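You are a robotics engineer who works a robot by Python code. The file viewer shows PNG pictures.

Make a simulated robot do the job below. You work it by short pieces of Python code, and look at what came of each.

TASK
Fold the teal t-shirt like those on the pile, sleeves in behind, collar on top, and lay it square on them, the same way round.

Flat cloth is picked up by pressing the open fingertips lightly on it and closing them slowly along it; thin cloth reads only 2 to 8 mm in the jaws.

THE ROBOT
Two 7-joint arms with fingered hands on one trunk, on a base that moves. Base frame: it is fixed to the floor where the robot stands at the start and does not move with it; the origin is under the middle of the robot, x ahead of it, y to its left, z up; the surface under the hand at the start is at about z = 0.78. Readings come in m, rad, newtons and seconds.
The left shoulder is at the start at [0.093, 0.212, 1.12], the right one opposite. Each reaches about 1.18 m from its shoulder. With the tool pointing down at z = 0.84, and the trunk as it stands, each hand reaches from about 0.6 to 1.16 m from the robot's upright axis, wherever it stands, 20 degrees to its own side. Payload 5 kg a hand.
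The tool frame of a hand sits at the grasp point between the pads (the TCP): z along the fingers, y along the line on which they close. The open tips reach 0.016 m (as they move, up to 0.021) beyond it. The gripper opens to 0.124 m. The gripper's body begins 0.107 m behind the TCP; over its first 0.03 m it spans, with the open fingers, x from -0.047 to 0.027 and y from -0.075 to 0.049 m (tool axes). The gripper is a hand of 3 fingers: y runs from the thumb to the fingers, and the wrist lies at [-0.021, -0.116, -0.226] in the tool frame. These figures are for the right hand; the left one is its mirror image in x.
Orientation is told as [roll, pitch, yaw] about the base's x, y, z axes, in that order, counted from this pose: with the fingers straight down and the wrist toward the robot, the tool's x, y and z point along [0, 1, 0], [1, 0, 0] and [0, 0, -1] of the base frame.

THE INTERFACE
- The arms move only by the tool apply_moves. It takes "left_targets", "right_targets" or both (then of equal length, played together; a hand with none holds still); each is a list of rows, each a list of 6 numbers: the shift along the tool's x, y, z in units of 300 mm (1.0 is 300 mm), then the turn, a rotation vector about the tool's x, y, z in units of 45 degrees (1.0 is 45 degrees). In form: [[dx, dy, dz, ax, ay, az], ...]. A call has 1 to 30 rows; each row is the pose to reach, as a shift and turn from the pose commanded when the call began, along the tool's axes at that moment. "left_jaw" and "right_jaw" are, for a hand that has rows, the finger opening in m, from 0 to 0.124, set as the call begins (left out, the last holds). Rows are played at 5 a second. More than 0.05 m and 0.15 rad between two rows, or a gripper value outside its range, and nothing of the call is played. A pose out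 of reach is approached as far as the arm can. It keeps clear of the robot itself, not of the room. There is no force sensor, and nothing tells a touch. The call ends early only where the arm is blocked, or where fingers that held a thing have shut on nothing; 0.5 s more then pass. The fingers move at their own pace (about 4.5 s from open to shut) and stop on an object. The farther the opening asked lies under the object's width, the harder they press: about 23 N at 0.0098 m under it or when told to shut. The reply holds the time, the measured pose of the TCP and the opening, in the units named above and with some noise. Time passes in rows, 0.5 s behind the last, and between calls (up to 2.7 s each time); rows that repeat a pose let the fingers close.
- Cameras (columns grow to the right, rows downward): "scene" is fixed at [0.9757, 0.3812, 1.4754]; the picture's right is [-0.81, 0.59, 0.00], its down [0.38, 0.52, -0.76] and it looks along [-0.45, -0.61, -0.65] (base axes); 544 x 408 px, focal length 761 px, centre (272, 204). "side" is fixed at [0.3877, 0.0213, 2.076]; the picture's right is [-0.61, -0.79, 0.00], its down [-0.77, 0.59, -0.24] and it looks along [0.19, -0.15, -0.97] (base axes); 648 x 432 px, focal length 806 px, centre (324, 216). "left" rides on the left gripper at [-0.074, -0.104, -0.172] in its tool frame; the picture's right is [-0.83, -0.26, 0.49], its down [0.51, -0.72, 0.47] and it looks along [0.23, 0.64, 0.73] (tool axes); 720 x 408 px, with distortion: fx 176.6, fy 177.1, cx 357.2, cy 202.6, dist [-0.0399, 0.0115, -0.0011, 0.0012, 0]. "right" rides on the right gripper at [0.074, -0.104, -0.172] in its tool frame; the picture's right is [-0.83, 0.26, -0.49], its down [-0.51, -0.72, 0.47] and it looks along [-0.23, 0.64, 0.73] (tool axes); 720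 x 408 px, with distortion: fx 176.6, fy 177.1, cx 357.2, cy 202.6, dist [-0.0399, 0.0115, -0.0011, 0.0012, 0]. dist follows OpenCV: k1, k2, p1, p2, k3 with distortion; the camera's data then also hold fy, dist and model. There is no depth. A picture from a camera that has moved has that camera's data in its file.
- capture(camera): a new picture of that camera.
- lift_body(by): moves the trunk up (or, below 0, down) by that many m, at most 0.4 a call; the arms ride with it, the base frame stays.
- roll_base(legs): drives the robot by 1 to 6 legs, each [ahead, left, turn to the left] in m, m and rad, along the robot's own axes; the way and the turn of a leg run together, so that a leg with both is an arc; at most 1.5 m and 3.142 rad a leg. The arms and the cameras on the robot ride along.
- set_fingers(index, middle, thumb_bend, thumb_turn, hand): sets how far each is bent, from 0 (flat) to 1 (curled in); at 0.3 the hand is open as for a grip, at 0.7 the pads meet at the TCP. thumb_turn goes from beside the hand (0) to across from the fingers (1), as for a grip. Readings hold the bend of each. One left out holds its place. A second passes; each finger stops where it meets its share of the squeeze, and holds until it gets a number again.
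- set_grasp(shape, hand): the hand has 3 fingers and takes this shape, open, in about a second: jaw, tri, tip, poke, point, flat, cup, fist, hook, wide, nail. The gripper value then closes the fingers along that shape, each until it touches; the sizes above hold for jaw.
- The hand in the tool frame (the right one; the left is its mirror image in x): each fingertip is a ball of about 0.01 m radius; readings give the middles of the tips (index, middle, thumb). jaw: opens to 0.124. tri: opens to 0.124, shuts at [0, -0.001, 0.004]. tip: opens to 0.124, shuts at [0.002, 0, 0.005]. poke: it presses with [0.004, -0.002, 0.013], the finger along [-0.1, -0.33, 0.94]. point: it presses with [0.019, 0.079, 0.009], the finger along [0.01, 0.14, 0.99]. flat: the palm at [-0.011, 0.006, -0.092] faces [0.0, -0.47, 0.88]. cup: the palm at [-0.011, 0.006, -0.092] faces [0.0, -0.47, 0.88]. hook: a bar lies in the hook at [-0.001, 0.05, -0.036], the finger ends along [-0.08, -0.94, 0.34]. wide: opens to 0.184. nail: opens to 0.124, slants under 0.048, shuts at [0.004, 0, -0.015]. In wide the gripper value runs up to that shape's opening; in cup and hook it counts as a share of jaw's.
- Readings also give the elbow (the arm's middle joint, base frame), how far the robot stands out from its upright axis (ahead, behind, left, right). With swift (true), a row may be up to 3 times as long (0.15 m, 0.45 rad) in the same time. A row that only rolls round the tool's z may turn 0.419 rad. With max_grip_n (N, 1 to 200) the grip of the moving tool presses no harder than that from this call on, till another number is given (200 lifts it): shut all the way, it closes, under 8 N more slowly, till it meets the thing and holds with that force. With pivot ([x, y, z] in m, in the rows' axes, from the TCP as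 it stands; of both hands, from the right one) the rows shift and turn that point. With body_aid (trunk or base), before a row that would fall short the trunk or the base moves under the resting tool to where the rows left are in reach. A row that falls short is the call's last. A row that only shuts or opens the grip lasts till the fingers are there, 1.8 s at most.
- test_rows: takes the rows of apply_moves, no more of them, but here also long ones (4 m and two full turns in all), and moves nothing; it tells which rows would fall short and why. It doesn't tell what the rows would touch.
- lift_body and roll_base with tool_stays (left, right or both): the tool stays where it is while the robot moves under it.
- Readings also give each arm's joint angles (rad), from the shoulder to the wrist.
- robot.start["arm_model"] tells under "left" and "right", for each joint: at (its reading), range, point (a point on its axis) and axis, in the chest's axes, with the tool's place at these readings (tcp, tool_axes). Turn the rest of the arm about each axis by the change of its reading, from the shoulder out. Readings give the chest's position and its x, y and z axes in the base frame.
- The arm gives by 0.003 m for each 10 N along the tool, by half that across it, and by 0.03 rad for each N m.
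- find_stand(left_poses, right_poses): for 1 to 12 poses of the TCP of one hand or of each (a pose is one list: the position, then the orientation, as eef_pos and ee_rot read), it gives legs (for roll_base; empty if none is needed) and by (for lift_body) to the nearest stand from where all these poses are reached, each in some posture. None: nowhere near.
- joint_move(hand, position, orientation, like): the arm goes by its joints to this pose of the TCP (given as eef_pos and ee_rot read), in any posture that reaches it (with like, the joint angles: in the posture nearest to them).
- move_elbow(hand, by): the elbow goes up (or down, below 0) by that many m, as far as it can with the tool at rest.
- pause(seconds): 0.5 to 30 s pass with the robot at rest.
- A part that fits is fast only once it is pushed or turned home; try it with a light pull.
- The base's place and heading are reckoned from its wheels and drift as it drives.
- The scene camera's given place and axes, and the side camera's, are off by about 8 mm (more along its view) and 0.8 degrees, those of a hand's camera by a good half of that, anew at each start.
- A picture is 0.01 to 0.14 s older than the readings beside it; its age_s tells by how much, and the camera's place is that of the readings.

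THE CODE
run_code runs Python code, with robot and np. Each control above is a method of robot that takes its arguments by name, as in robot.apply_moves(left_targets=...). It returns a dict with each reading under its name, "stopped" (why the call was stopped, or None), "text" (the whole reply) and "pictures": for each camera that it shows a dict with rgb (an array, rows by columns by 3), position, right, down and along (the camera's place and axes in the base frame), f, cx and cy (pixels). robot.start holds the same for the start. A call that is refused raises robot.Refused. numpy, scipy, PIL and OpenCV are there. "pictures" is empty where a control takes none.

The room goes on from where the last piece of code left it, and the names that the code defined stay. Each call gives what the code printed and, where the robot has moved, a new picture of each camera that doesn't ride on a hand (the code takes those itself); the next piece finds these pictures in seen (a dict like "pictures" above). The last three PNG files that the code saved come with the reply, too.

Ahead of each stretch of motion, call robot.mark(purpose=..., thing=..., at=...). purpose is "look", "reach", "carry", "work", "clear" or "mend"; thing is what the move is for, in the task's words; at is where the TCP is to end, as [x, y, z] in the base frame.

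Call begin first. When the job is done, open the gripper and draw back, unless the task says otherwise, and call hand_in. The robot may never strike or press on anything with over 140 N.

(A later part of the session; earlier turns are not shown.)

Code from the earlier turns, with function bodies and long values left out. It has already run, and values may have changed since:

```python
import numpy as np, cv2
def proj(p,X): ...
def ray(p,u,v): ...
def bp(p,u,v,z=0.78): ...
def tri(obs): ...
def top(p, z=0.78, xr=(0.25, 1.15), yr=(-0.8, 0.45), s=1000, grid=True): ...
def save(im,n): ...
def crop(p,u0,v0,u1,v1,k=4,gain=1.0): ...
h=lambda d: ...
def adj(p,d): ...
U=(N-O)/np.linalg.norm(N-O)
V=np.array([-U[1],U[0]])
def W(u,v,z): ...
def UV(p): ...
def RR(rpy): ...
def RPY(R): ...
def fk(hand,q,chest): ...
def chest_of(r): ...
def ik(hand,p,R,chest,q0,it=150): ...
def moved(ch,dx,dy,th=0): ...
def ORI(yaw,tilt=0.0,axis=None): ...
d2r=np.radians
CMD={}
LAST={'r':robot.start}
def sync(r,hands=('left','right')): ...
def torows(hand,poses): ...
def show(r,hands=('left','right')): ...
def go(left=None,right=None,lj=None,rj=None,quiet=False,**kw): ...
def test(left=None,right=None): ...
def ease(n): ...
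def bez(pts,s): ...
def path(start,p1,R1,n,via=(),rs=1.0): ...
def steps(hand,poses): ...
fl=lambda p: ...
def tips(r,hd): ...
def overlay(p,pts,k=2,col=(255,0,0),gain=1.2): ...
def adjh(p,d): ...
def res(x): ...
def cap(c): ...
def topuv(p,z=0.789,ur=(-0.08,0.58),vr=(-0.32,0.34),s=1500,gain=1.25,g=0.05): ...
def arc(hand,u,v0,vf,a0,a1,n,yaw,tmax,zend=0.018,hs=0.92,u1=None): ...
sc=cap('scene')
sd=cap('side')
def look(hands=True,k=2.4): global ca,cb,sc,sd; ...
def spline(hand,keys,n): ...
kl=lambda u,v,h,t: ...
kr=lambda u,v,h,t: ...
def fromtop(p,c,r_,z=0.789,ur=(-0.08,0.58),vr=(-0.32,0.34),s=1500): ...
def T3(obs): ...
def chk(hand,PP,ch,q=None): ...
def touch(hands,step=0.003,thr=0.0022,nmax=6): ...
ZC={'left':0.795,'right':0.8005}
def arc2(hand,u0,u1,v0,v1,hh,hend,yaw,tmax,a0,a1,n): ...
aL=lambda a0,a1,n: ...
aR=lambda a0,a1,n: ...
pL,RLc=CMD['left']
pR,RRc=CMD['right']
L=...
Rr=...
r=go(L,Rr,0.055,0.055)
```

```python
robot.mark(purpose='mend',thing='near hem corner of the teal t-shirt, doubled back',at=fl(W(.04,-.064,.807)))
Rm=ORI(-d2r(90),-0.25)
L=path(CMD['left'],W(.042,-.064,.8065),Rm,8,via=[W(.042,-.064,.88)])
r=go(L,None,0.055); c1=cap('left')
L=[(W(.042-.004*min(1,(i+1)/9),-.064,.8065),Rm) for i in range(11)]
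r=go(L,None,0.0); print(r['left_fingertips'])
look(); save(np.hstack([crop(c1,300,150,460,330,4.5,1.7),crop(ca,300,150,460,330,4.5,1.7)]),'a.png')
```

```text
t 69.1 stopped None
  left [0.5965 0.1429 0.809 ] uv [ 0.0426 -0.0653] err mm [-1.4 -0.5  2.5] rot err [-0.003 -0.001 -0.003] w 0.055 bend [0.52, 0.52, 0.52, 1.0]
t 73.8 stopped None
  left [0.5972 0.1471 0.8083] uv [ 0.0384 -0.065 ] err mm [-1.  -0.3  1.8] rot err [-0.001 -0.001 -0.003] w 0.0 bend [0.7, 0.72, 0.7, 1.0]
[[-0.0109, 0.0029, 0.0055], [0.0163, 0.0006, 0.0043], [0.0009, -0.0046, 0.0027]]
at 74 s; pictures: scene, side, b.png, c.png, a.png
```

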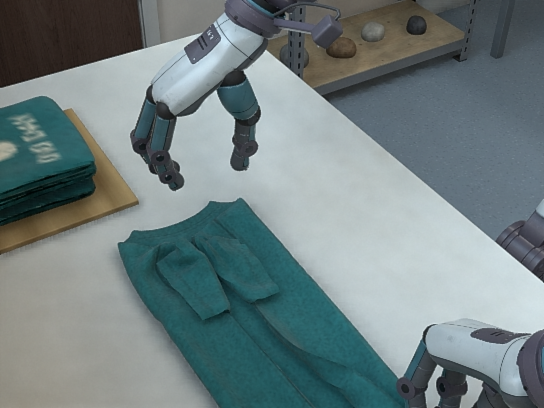

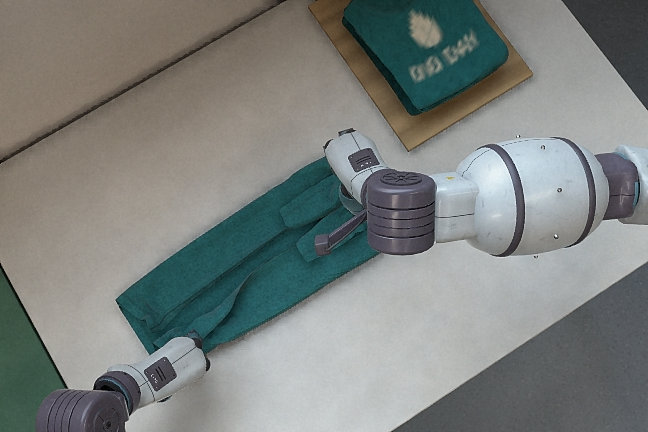

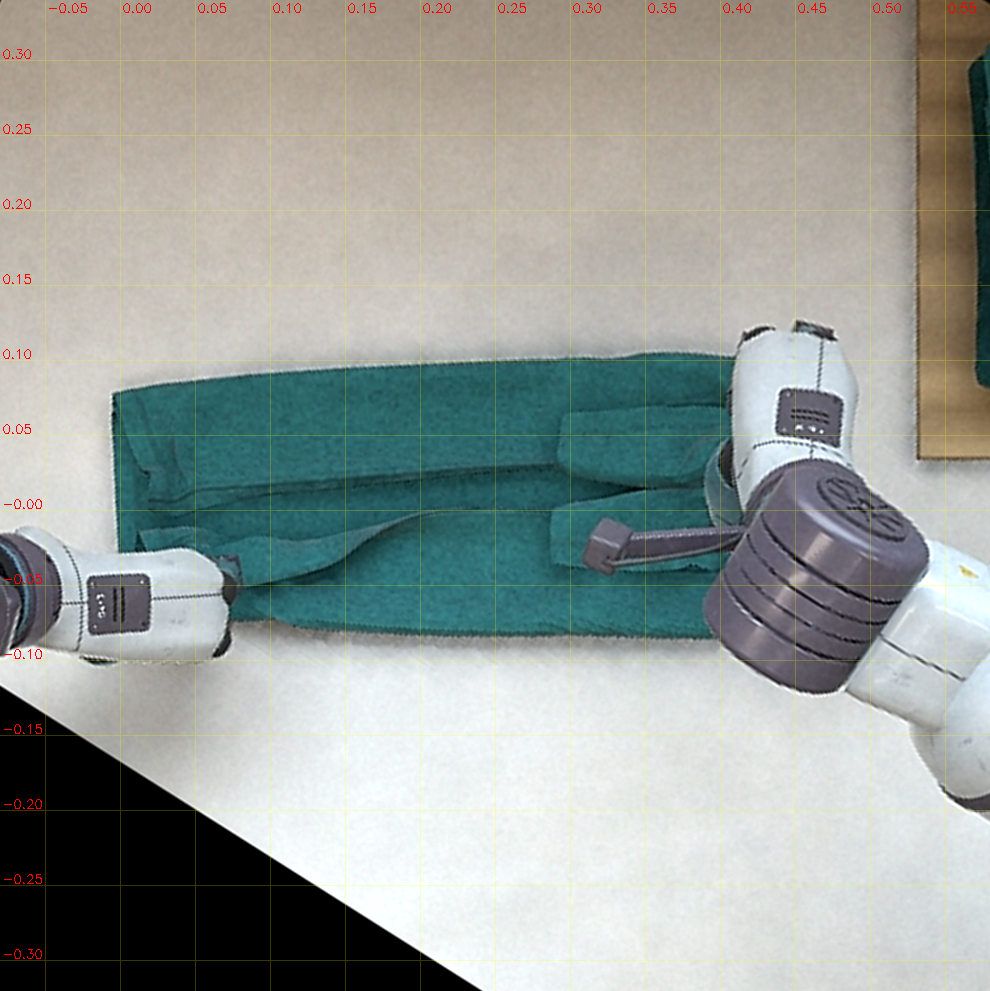

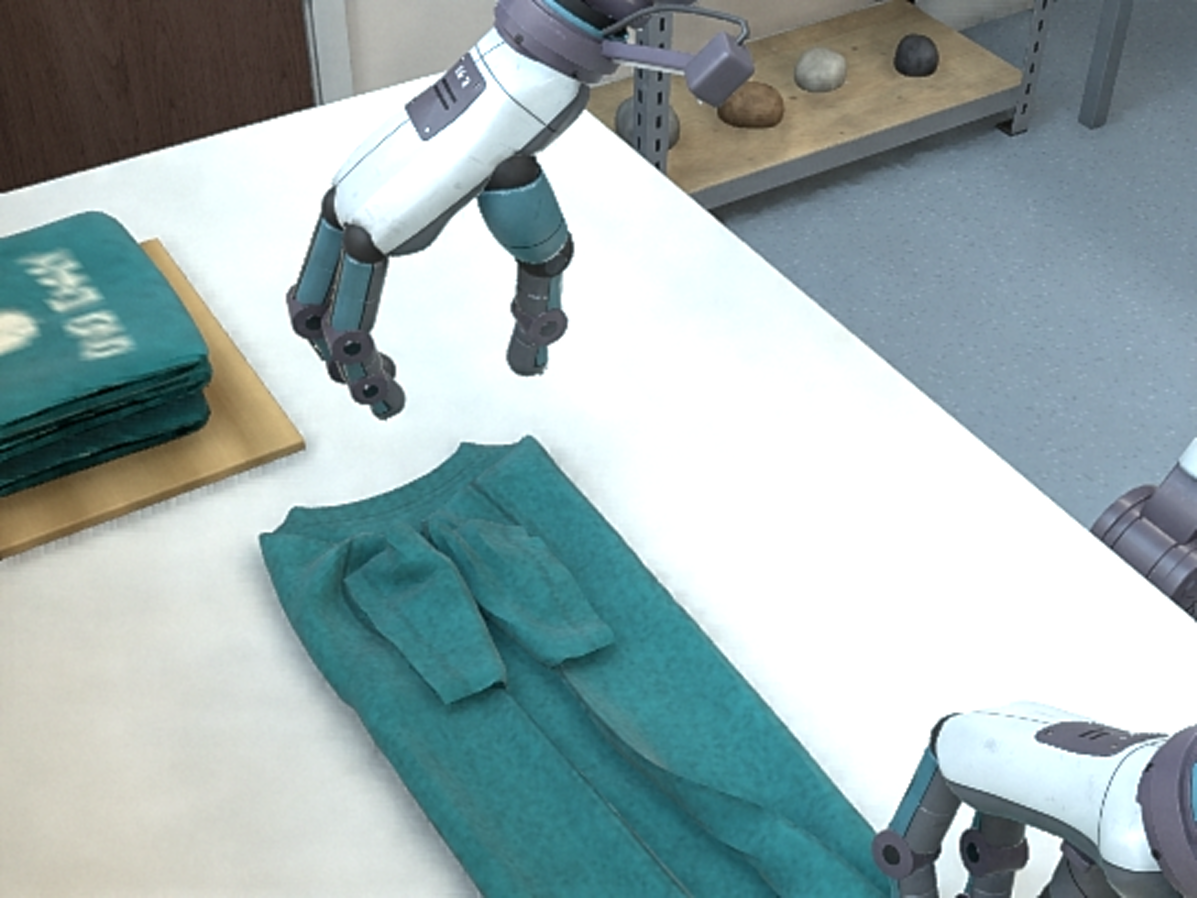

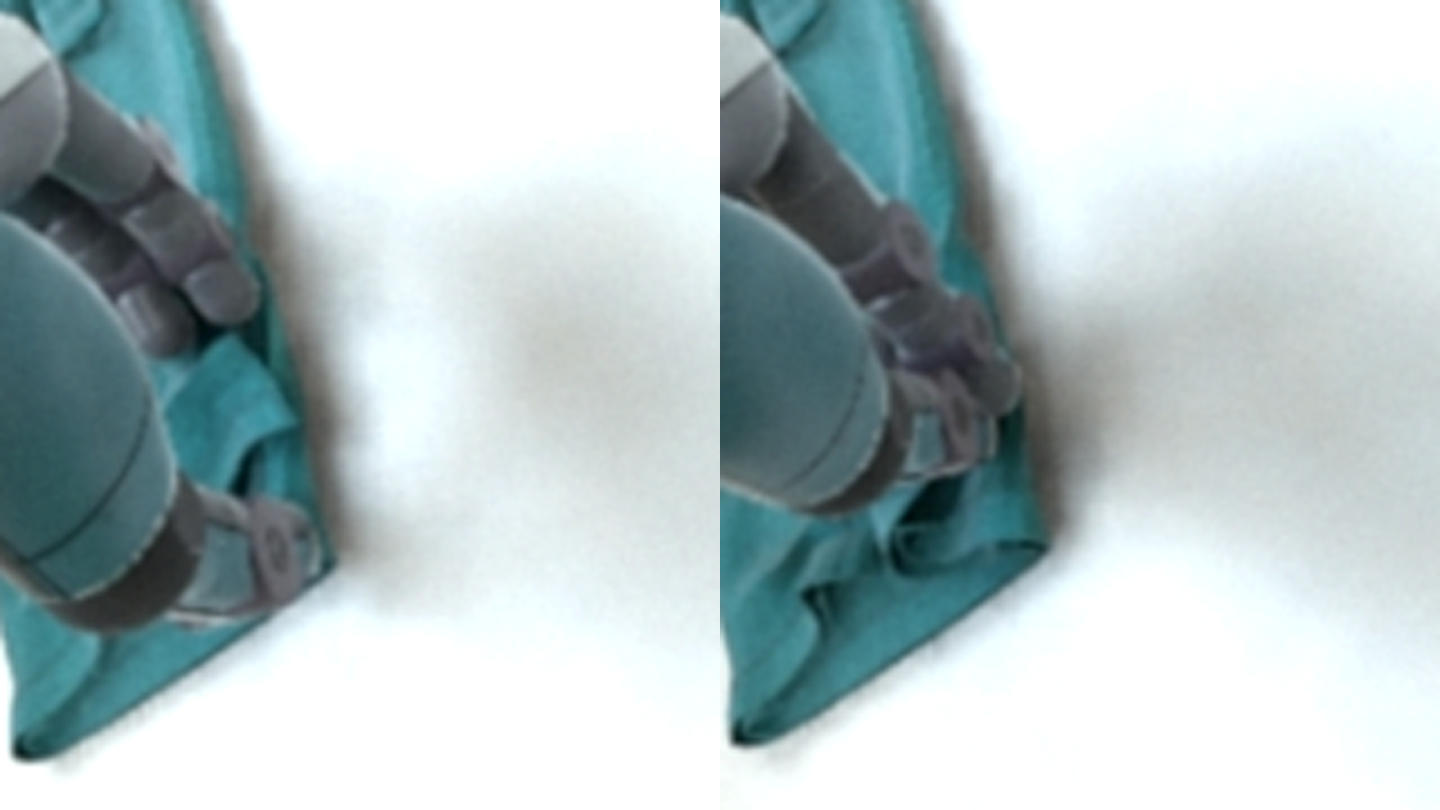

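```python
L=spline('left',[kl(.044,-.085,.045,-.2),kl(.05,-.115,.066,-.15),kl(.054,-.142,.052,-.15),kl(.054,-.15,.038,-.15)],9)
r=go(L); print(r['left_fingertips'],r['left_elbow'])
look()
```

```text
t 76.1 stopped None
  left [0.5097 0.1396 0.8353] uv [ 0.0539 -0.1515] err mm [-1.4  0.3  2.3] rot err [-0.007 -0.001 -0.001] w 0.0 bend [0.7, 0.71, 0.7, 1.0]
[[-0.0097, 0.0067, 0.0047], [0.0162, 0.0055, 0.0048], [0.0004, -0.0068, 0.0031]] [0.175, 0.5442, 0.9959]
at 76 s; pictures: scene, side, a.png, b.png, c.png
```

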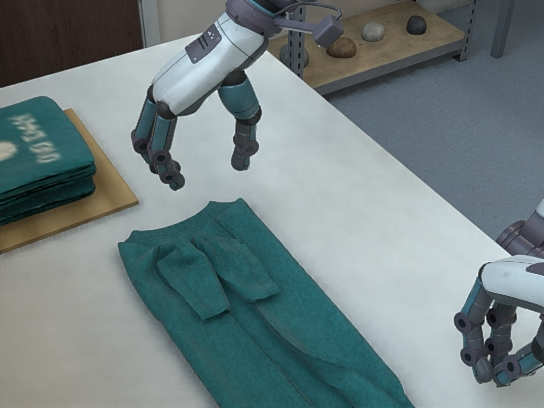

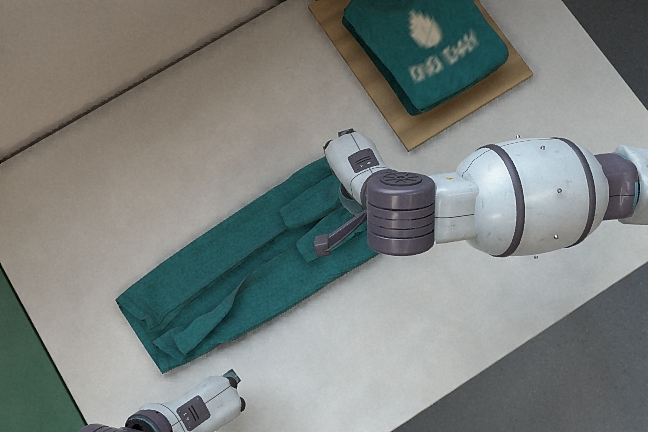

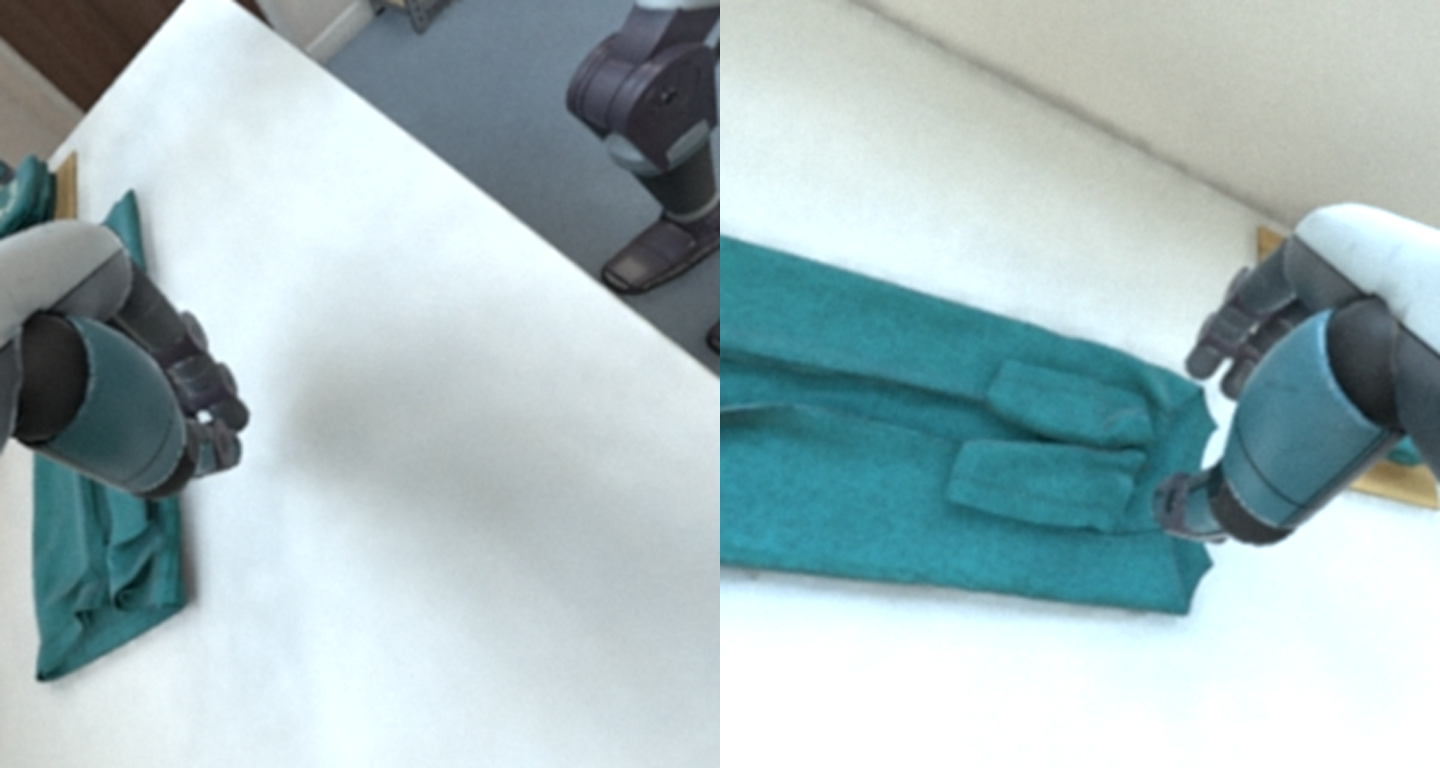

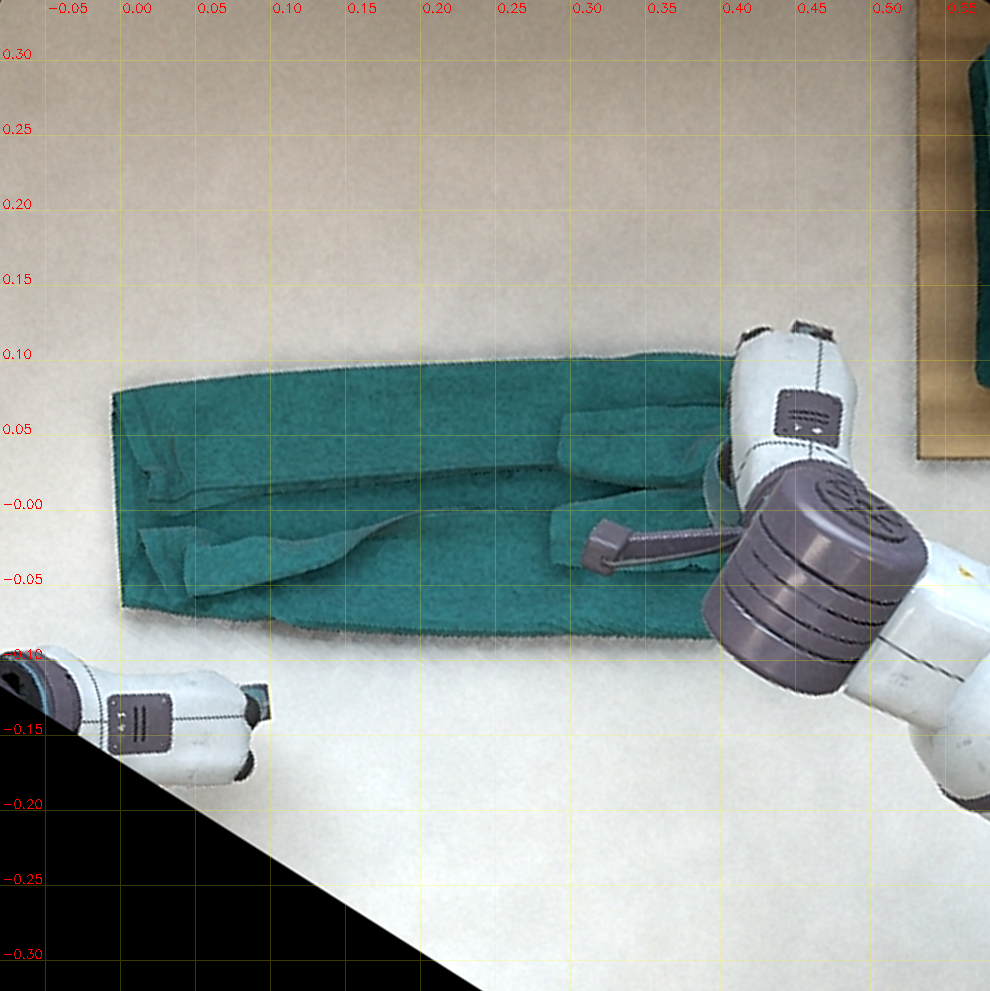

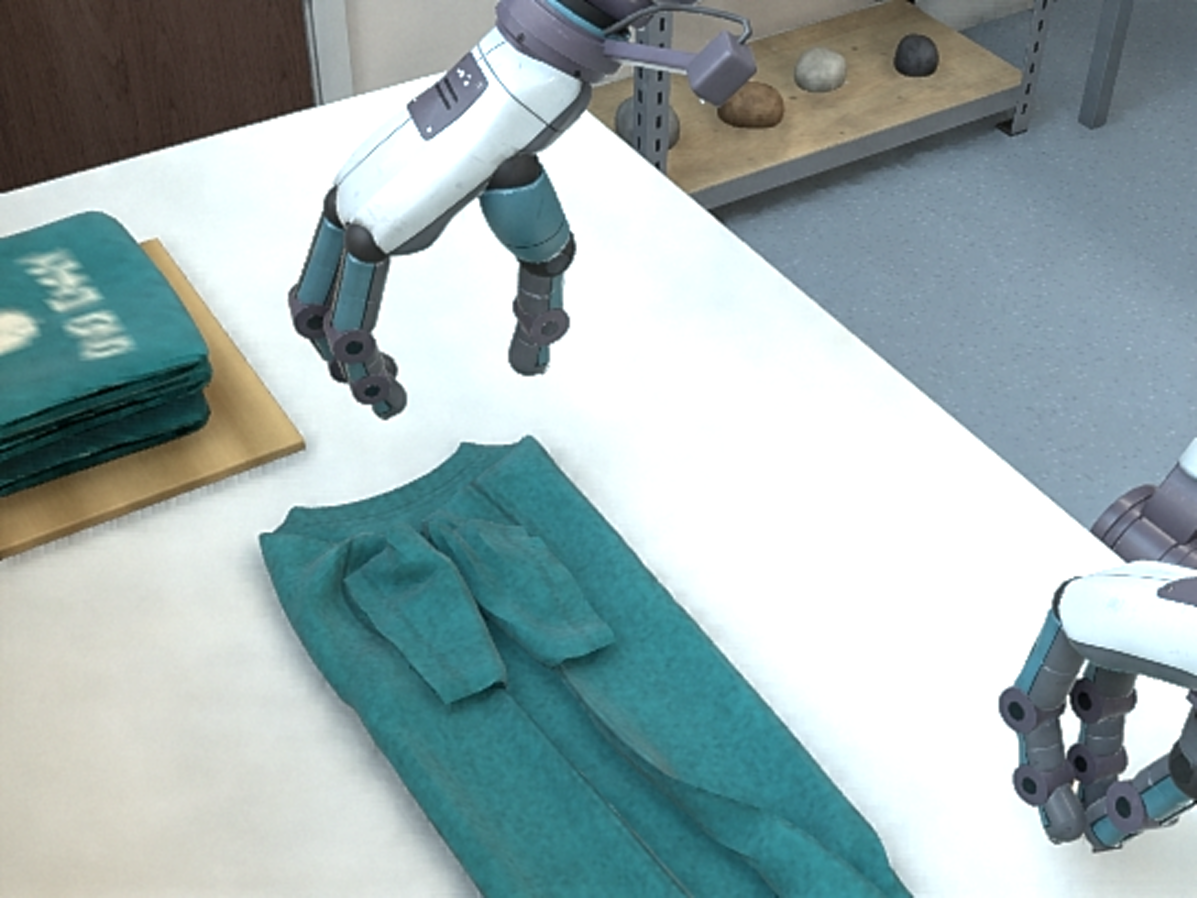

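```python
def vline(im,p,k,off,uvz,zs=(0.79,0.80,0.81,0.82)):
    for (u,v) in uvz:
        _,a,b=fromtop(sd,(u+0.08)*1500,(0.34-v)*1500)
        for z,col in zip(zs,[(255,0,0),(255,255,0),(255,255,255),(255,0,255)]):
            q=(proj(p,bp(sd,a,b,z))-off+0.5)*k-0.5
            cv2.circle(im,(int(round(q[0])),int(round(q[1]))),2,col,-1)
    return im
edge=[(0.046,-0.057),(0.075,-0.054),(0.105,-0.047),(0.135,-0.036),(0.16,-0.017)]
save(vline(crop(cb,0,120,200,280,6,1.4),cb,6,np.array([0,120]),edge),'a.png')
save(vline(crop(sc,260,300,440,408,7,1.6),sc,7,np.array([260,300]),edge),'b.png')
save(topuv(sd,ur=(-0.03,0.25),vr=(-0.11,0.11),s=4000,gain=1.8,g=0.02,z=0.8),'c.png')
```

```text
at 76 s; pictures: a.png, b.png, c.png
```

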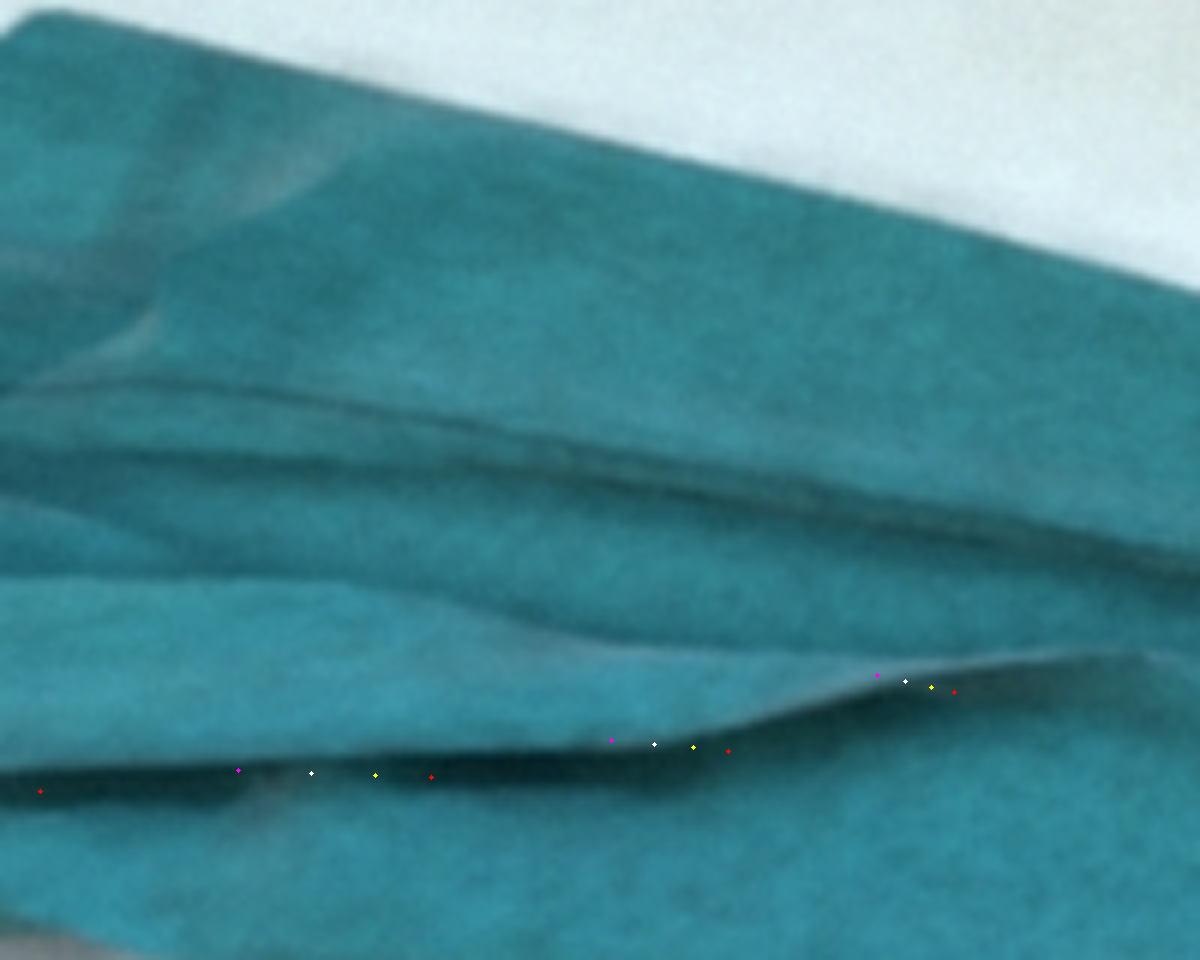

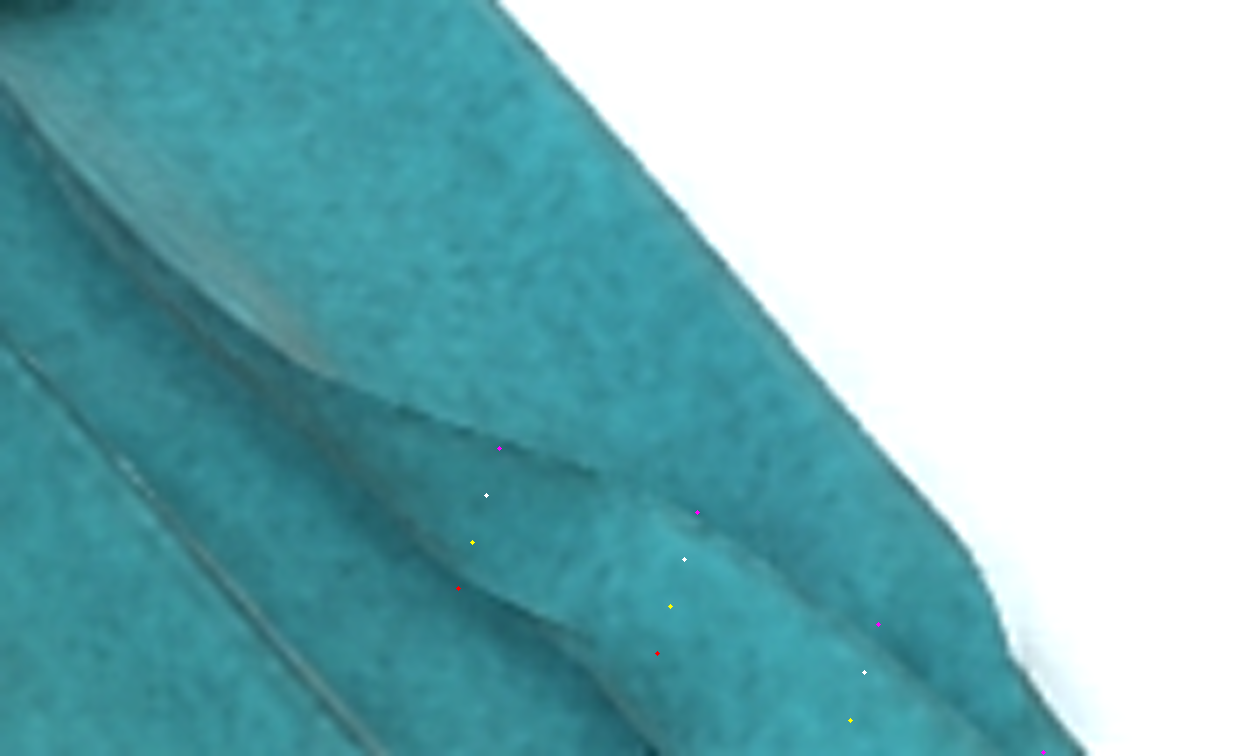

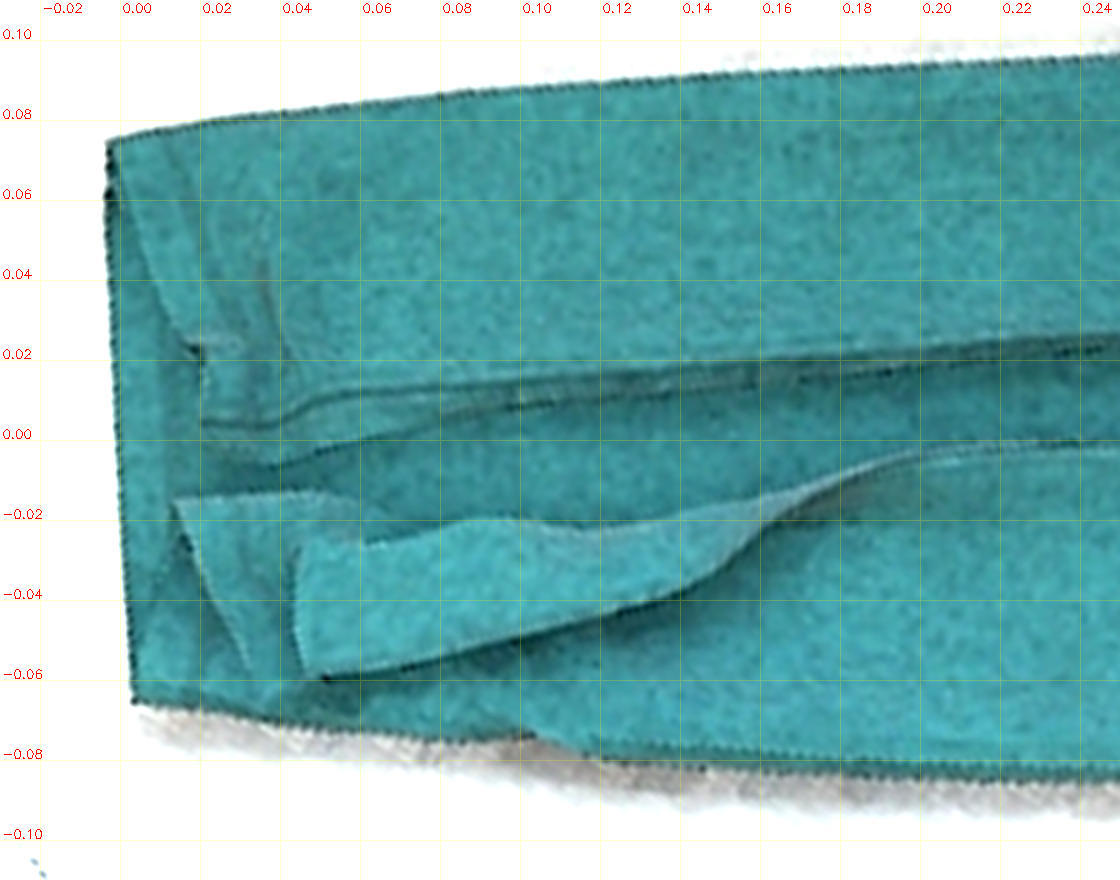

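```python
robot.mark(purpose='mend',thing='near hem corner of the teal t-shirt, doubled back',at=fl(W(.074,-.045,.817)))
Rm=ORI(-d2r(10),-0.42)
pg=W(.074,-.046,.817)
L=path(CMD['left'],pg,Rm,14,via=[W(.06,-.13,.88),pg-Rm[:,2]*0.06],rs=0.85)
print(steps('left',L)); test(L)
chk('left',[L[6],L[-1],(W(.08,-.15,.835),ORI(-d2r(10),-0.25))],chest_of(LAST['r']))
```

```text
(np.float64(0.0118), 0.148)
every row is in reach
left fingertips at the last pose, as now bent (base frame): [[0.618, 0.099, 0.816], [0.622, 0.123, 0.817], [0.607, 0.112, 0.813]]
  left [0.56 0.12 0.86] [ 0.8   0.87 -0.55  2.16  0.83 -0.93 -0.06] 0.0 0.0 mg 0.35 elb [0.12 0.53 0.95] wr [0.44 0.24 1.05]
  left [0.61 0.11 0.82] [ 0.61  0.52 -0.42  2.11  0.13 -1.    0.4 ] 0.0 0.0 mg 0.4 elb [0.08 0.41 0.83] wr [0.42 0.17 0.98]
  left [0.51 0.11 0.84] [ 0.54  0.58 -0.4   2.33  0.22 -1.27  0.44] 0.0 0.0 mg 0.18 elb [0.05 0.43 0.84] wr [0.35 0.17 1.03]
at 76 s; pictures: scene, side
```

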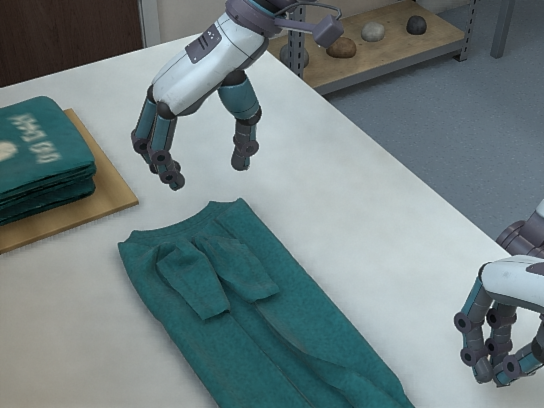

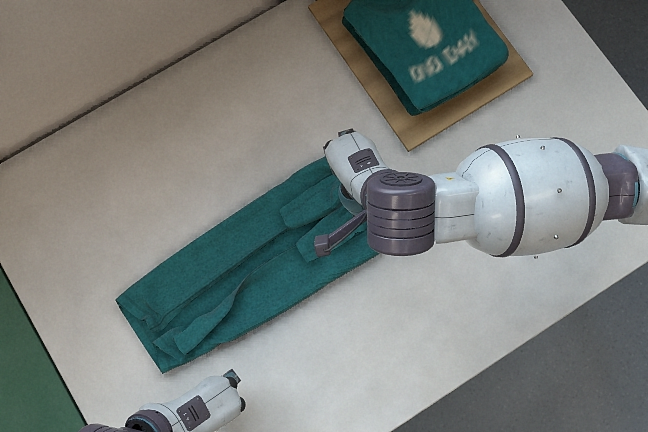

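```python
L=path(CMD['left'],pg,Rm,15,via=[W(.06,-.13,.88),pg-Rm[:,2]*0.06],rs=0.87)
r=go(L,None,0.04); print(r['left_elbow'])
look(); save(crop(ca,300,130,480,330,5,1.6),'a.png')
```

```text
t 79.6 stopped None
  left [0.612  0.1092 0.8189] uv [ 0.0748 -0.0468] err mm [-0.9 -0.7  1.9] rot err [-0.001 -0.002 -0.006] w 0.04 bend [0.57, 0.57, 0.57, 1.0]
[0.0787, 0.407, 0.8351]
at 80 s; pictures: scene, side, b.png, c.png, a.png
```

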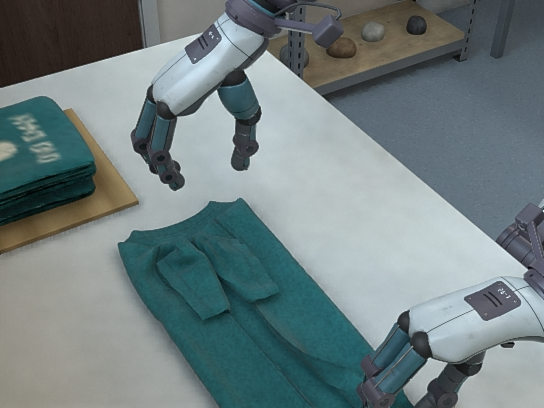

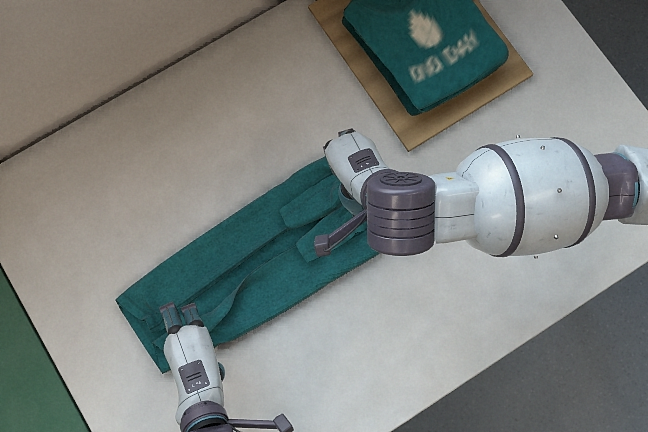

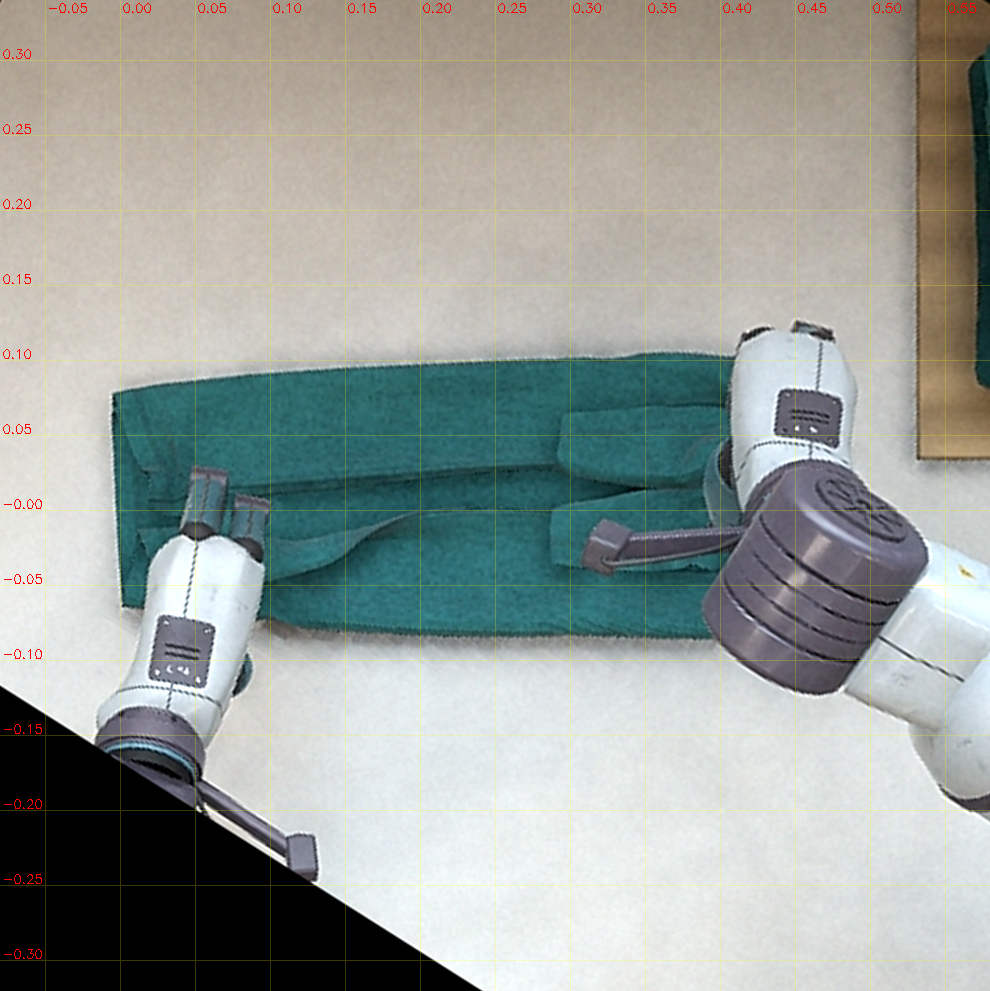

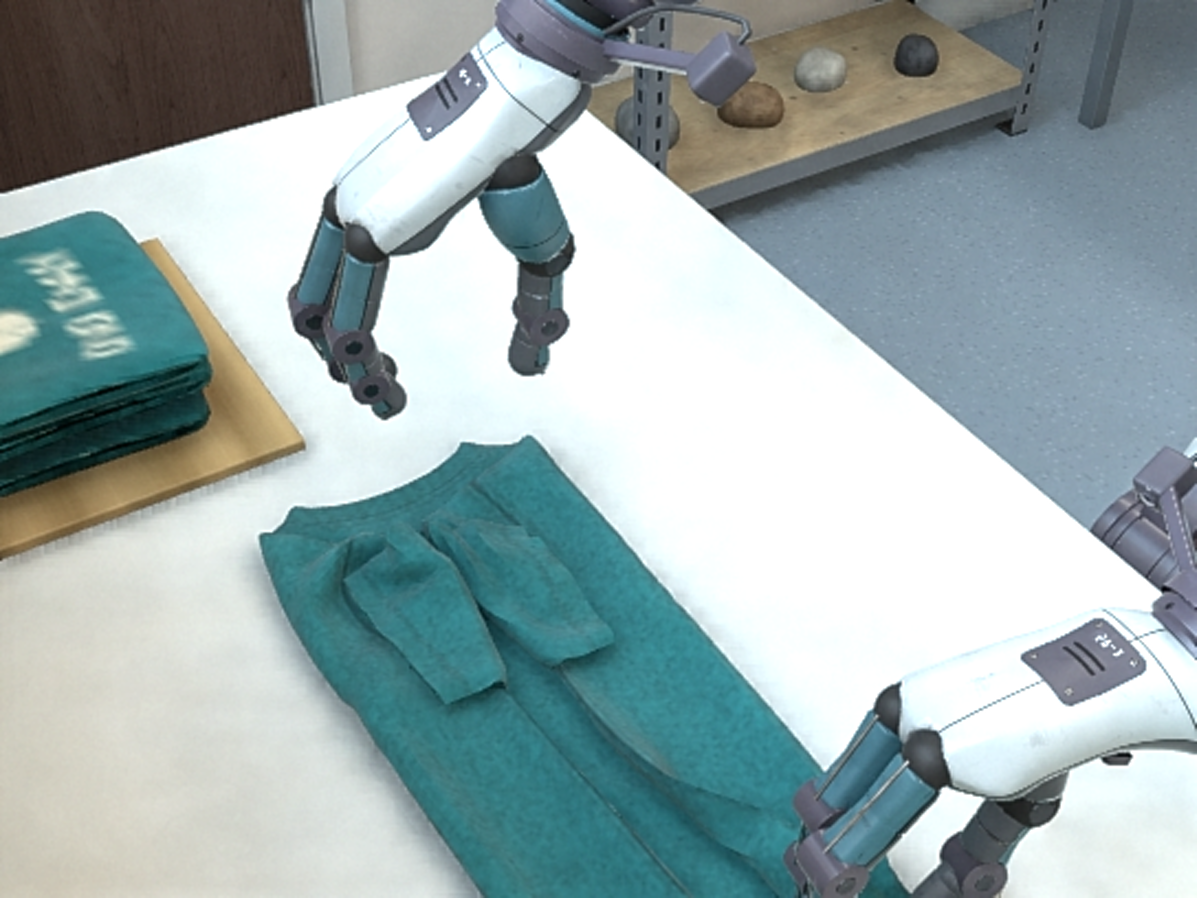

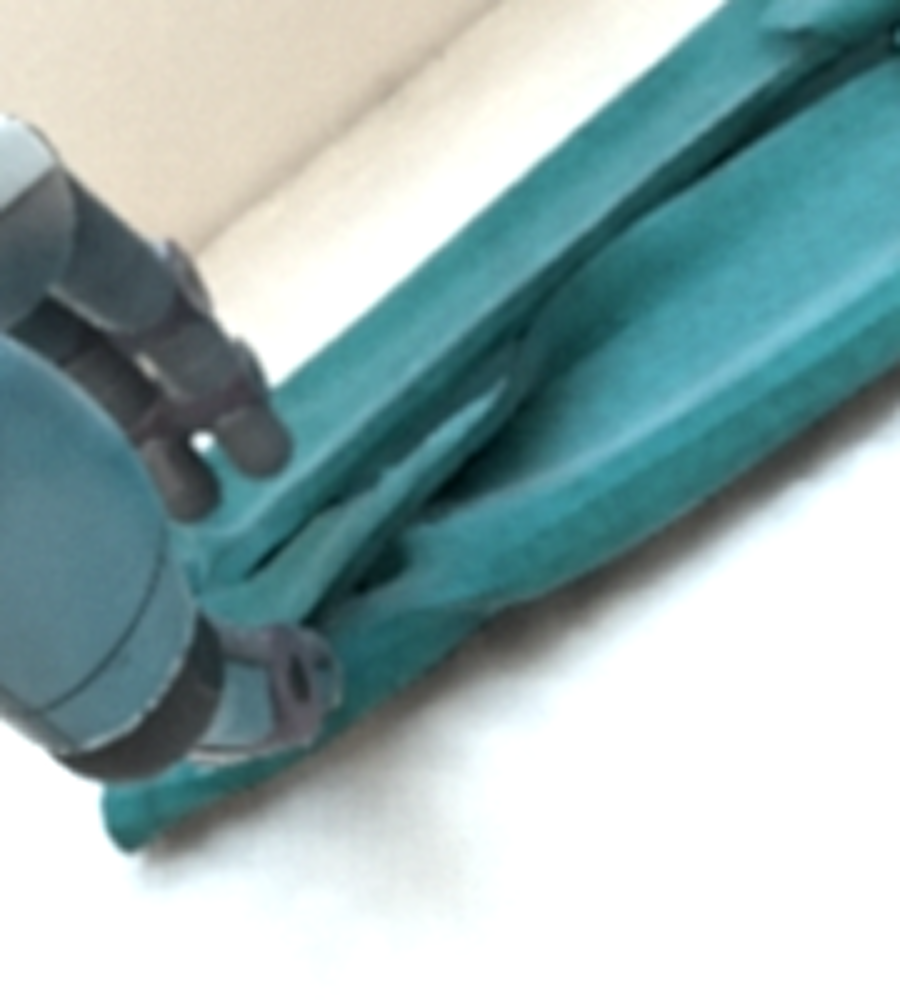

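```python
p1=W(.074,-.036,.8115)
L=[(pg+(p1-pg)*min(1,(i+1)/4),Rm) for i in range(9)]
r=go(L,None,0.0); print(r['left_fingertips'])
look(); save(crop(ca,300,130,480,330,5,1.6),'a.png')
```

```text
t 81.9 stopped None
  left [0.6216 0.1088 0.8133] uv [ 0.0743 -0.0372] err mm [-1.2 -0.2  1.8] rot err [-0.001 -0.002 -0.007] w 0.0 bend [0.69, 0.71, 0.7, 1.0]
[[-0.0082, 0.0062, 0.0069], [0.0157, 0.0043, 0.0067], [0.0001, -0.0102, 0.0043]]
at 82 s; pictures: scene, side, b.png, c.png, a.png
```

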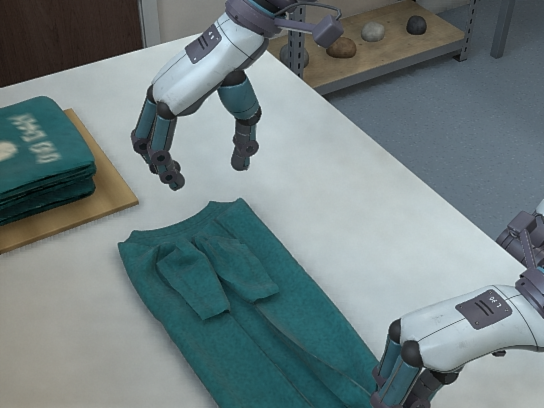

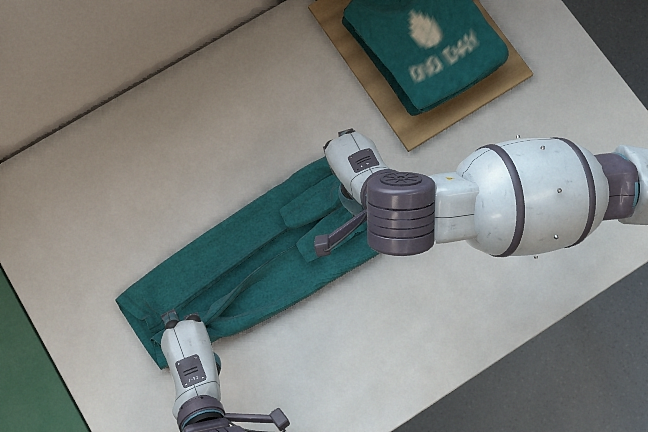

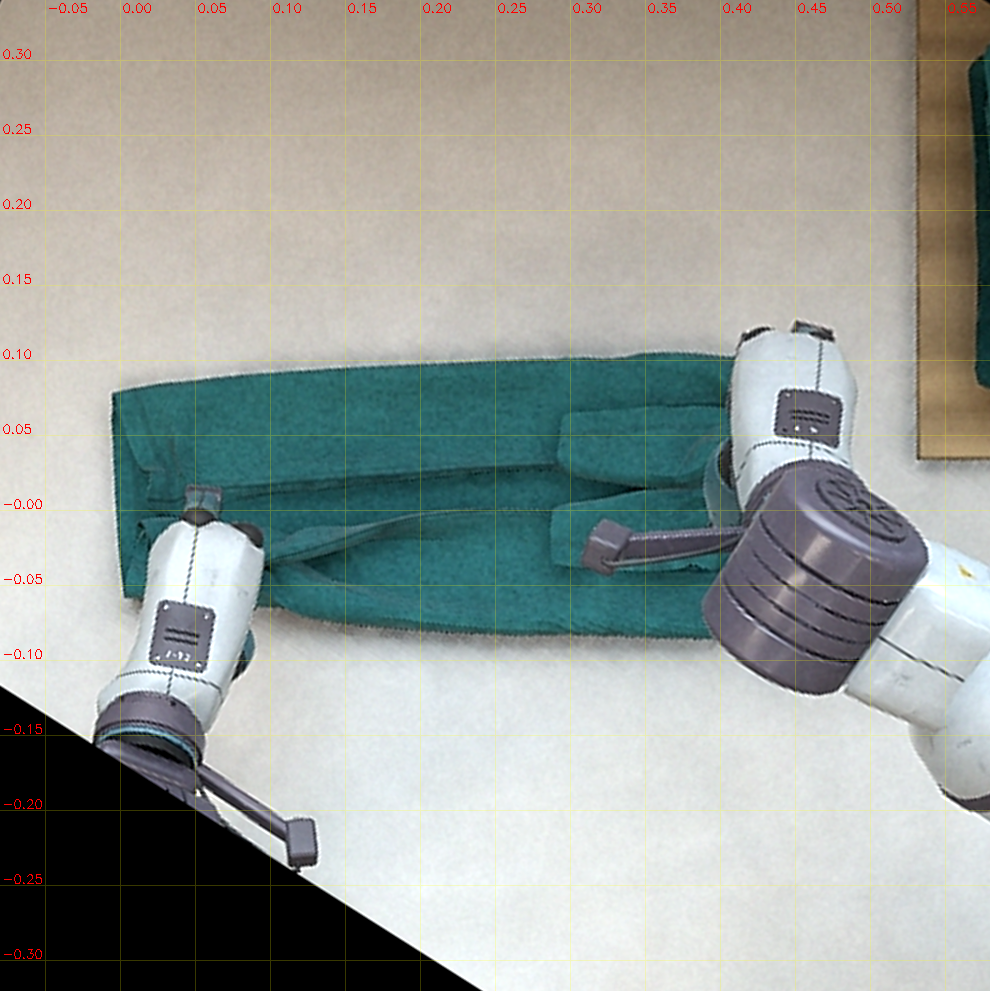

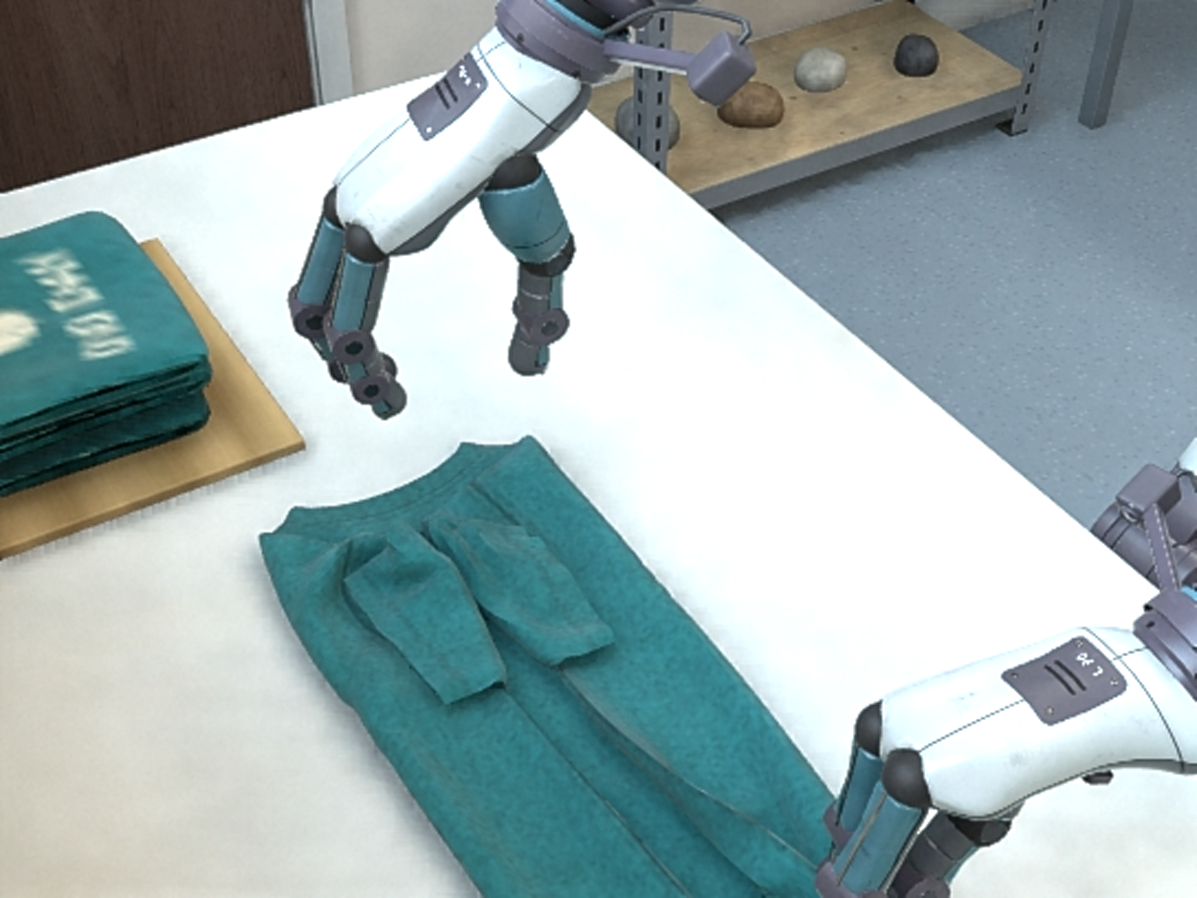

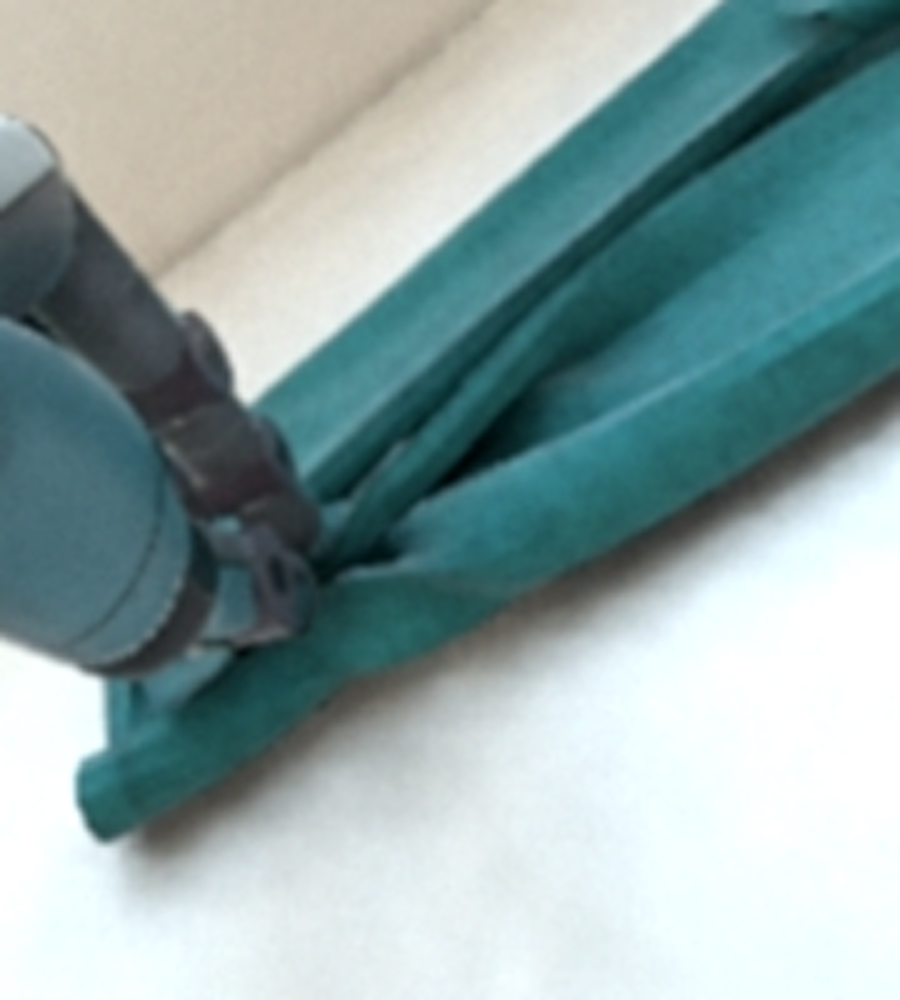

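```python
kl2=lambda u,v,h,t:(W(u,v,ZC['left']+h),ORI(-d2r(10),t))
L=spline('left',[kl2(.075,-.055,.042,-.38),kl2(.078,-.09,.06,-.33),kl2(.082,-.125,.055,-.3)],8)
r=go(L); print(r['left_fingertips'],r['left_elbow'])
look(); save(crop(ca,280,100,500,340,4.5,1.5),'a.png')
```

```text
t 86.9 stopped None
  left [0.5319 0.1093 0.8515] uv [ 0.082  -0.1266] err mm [-1.6  0.2  1.5] rot err [-0.005 -0.    -0.005] w 0.0 bend [0.71, 0.71, 0.7, 1.0]
[[-0.0052, 0.0064, 0.0049], [0.0166, 0.0032, 0.0052], [0.0004, -0.0074, 0.0045]] [0.0628, 0.431, 0.8449]
at 87 s; pictures: scene, side, b.png, c.png, a.png
```

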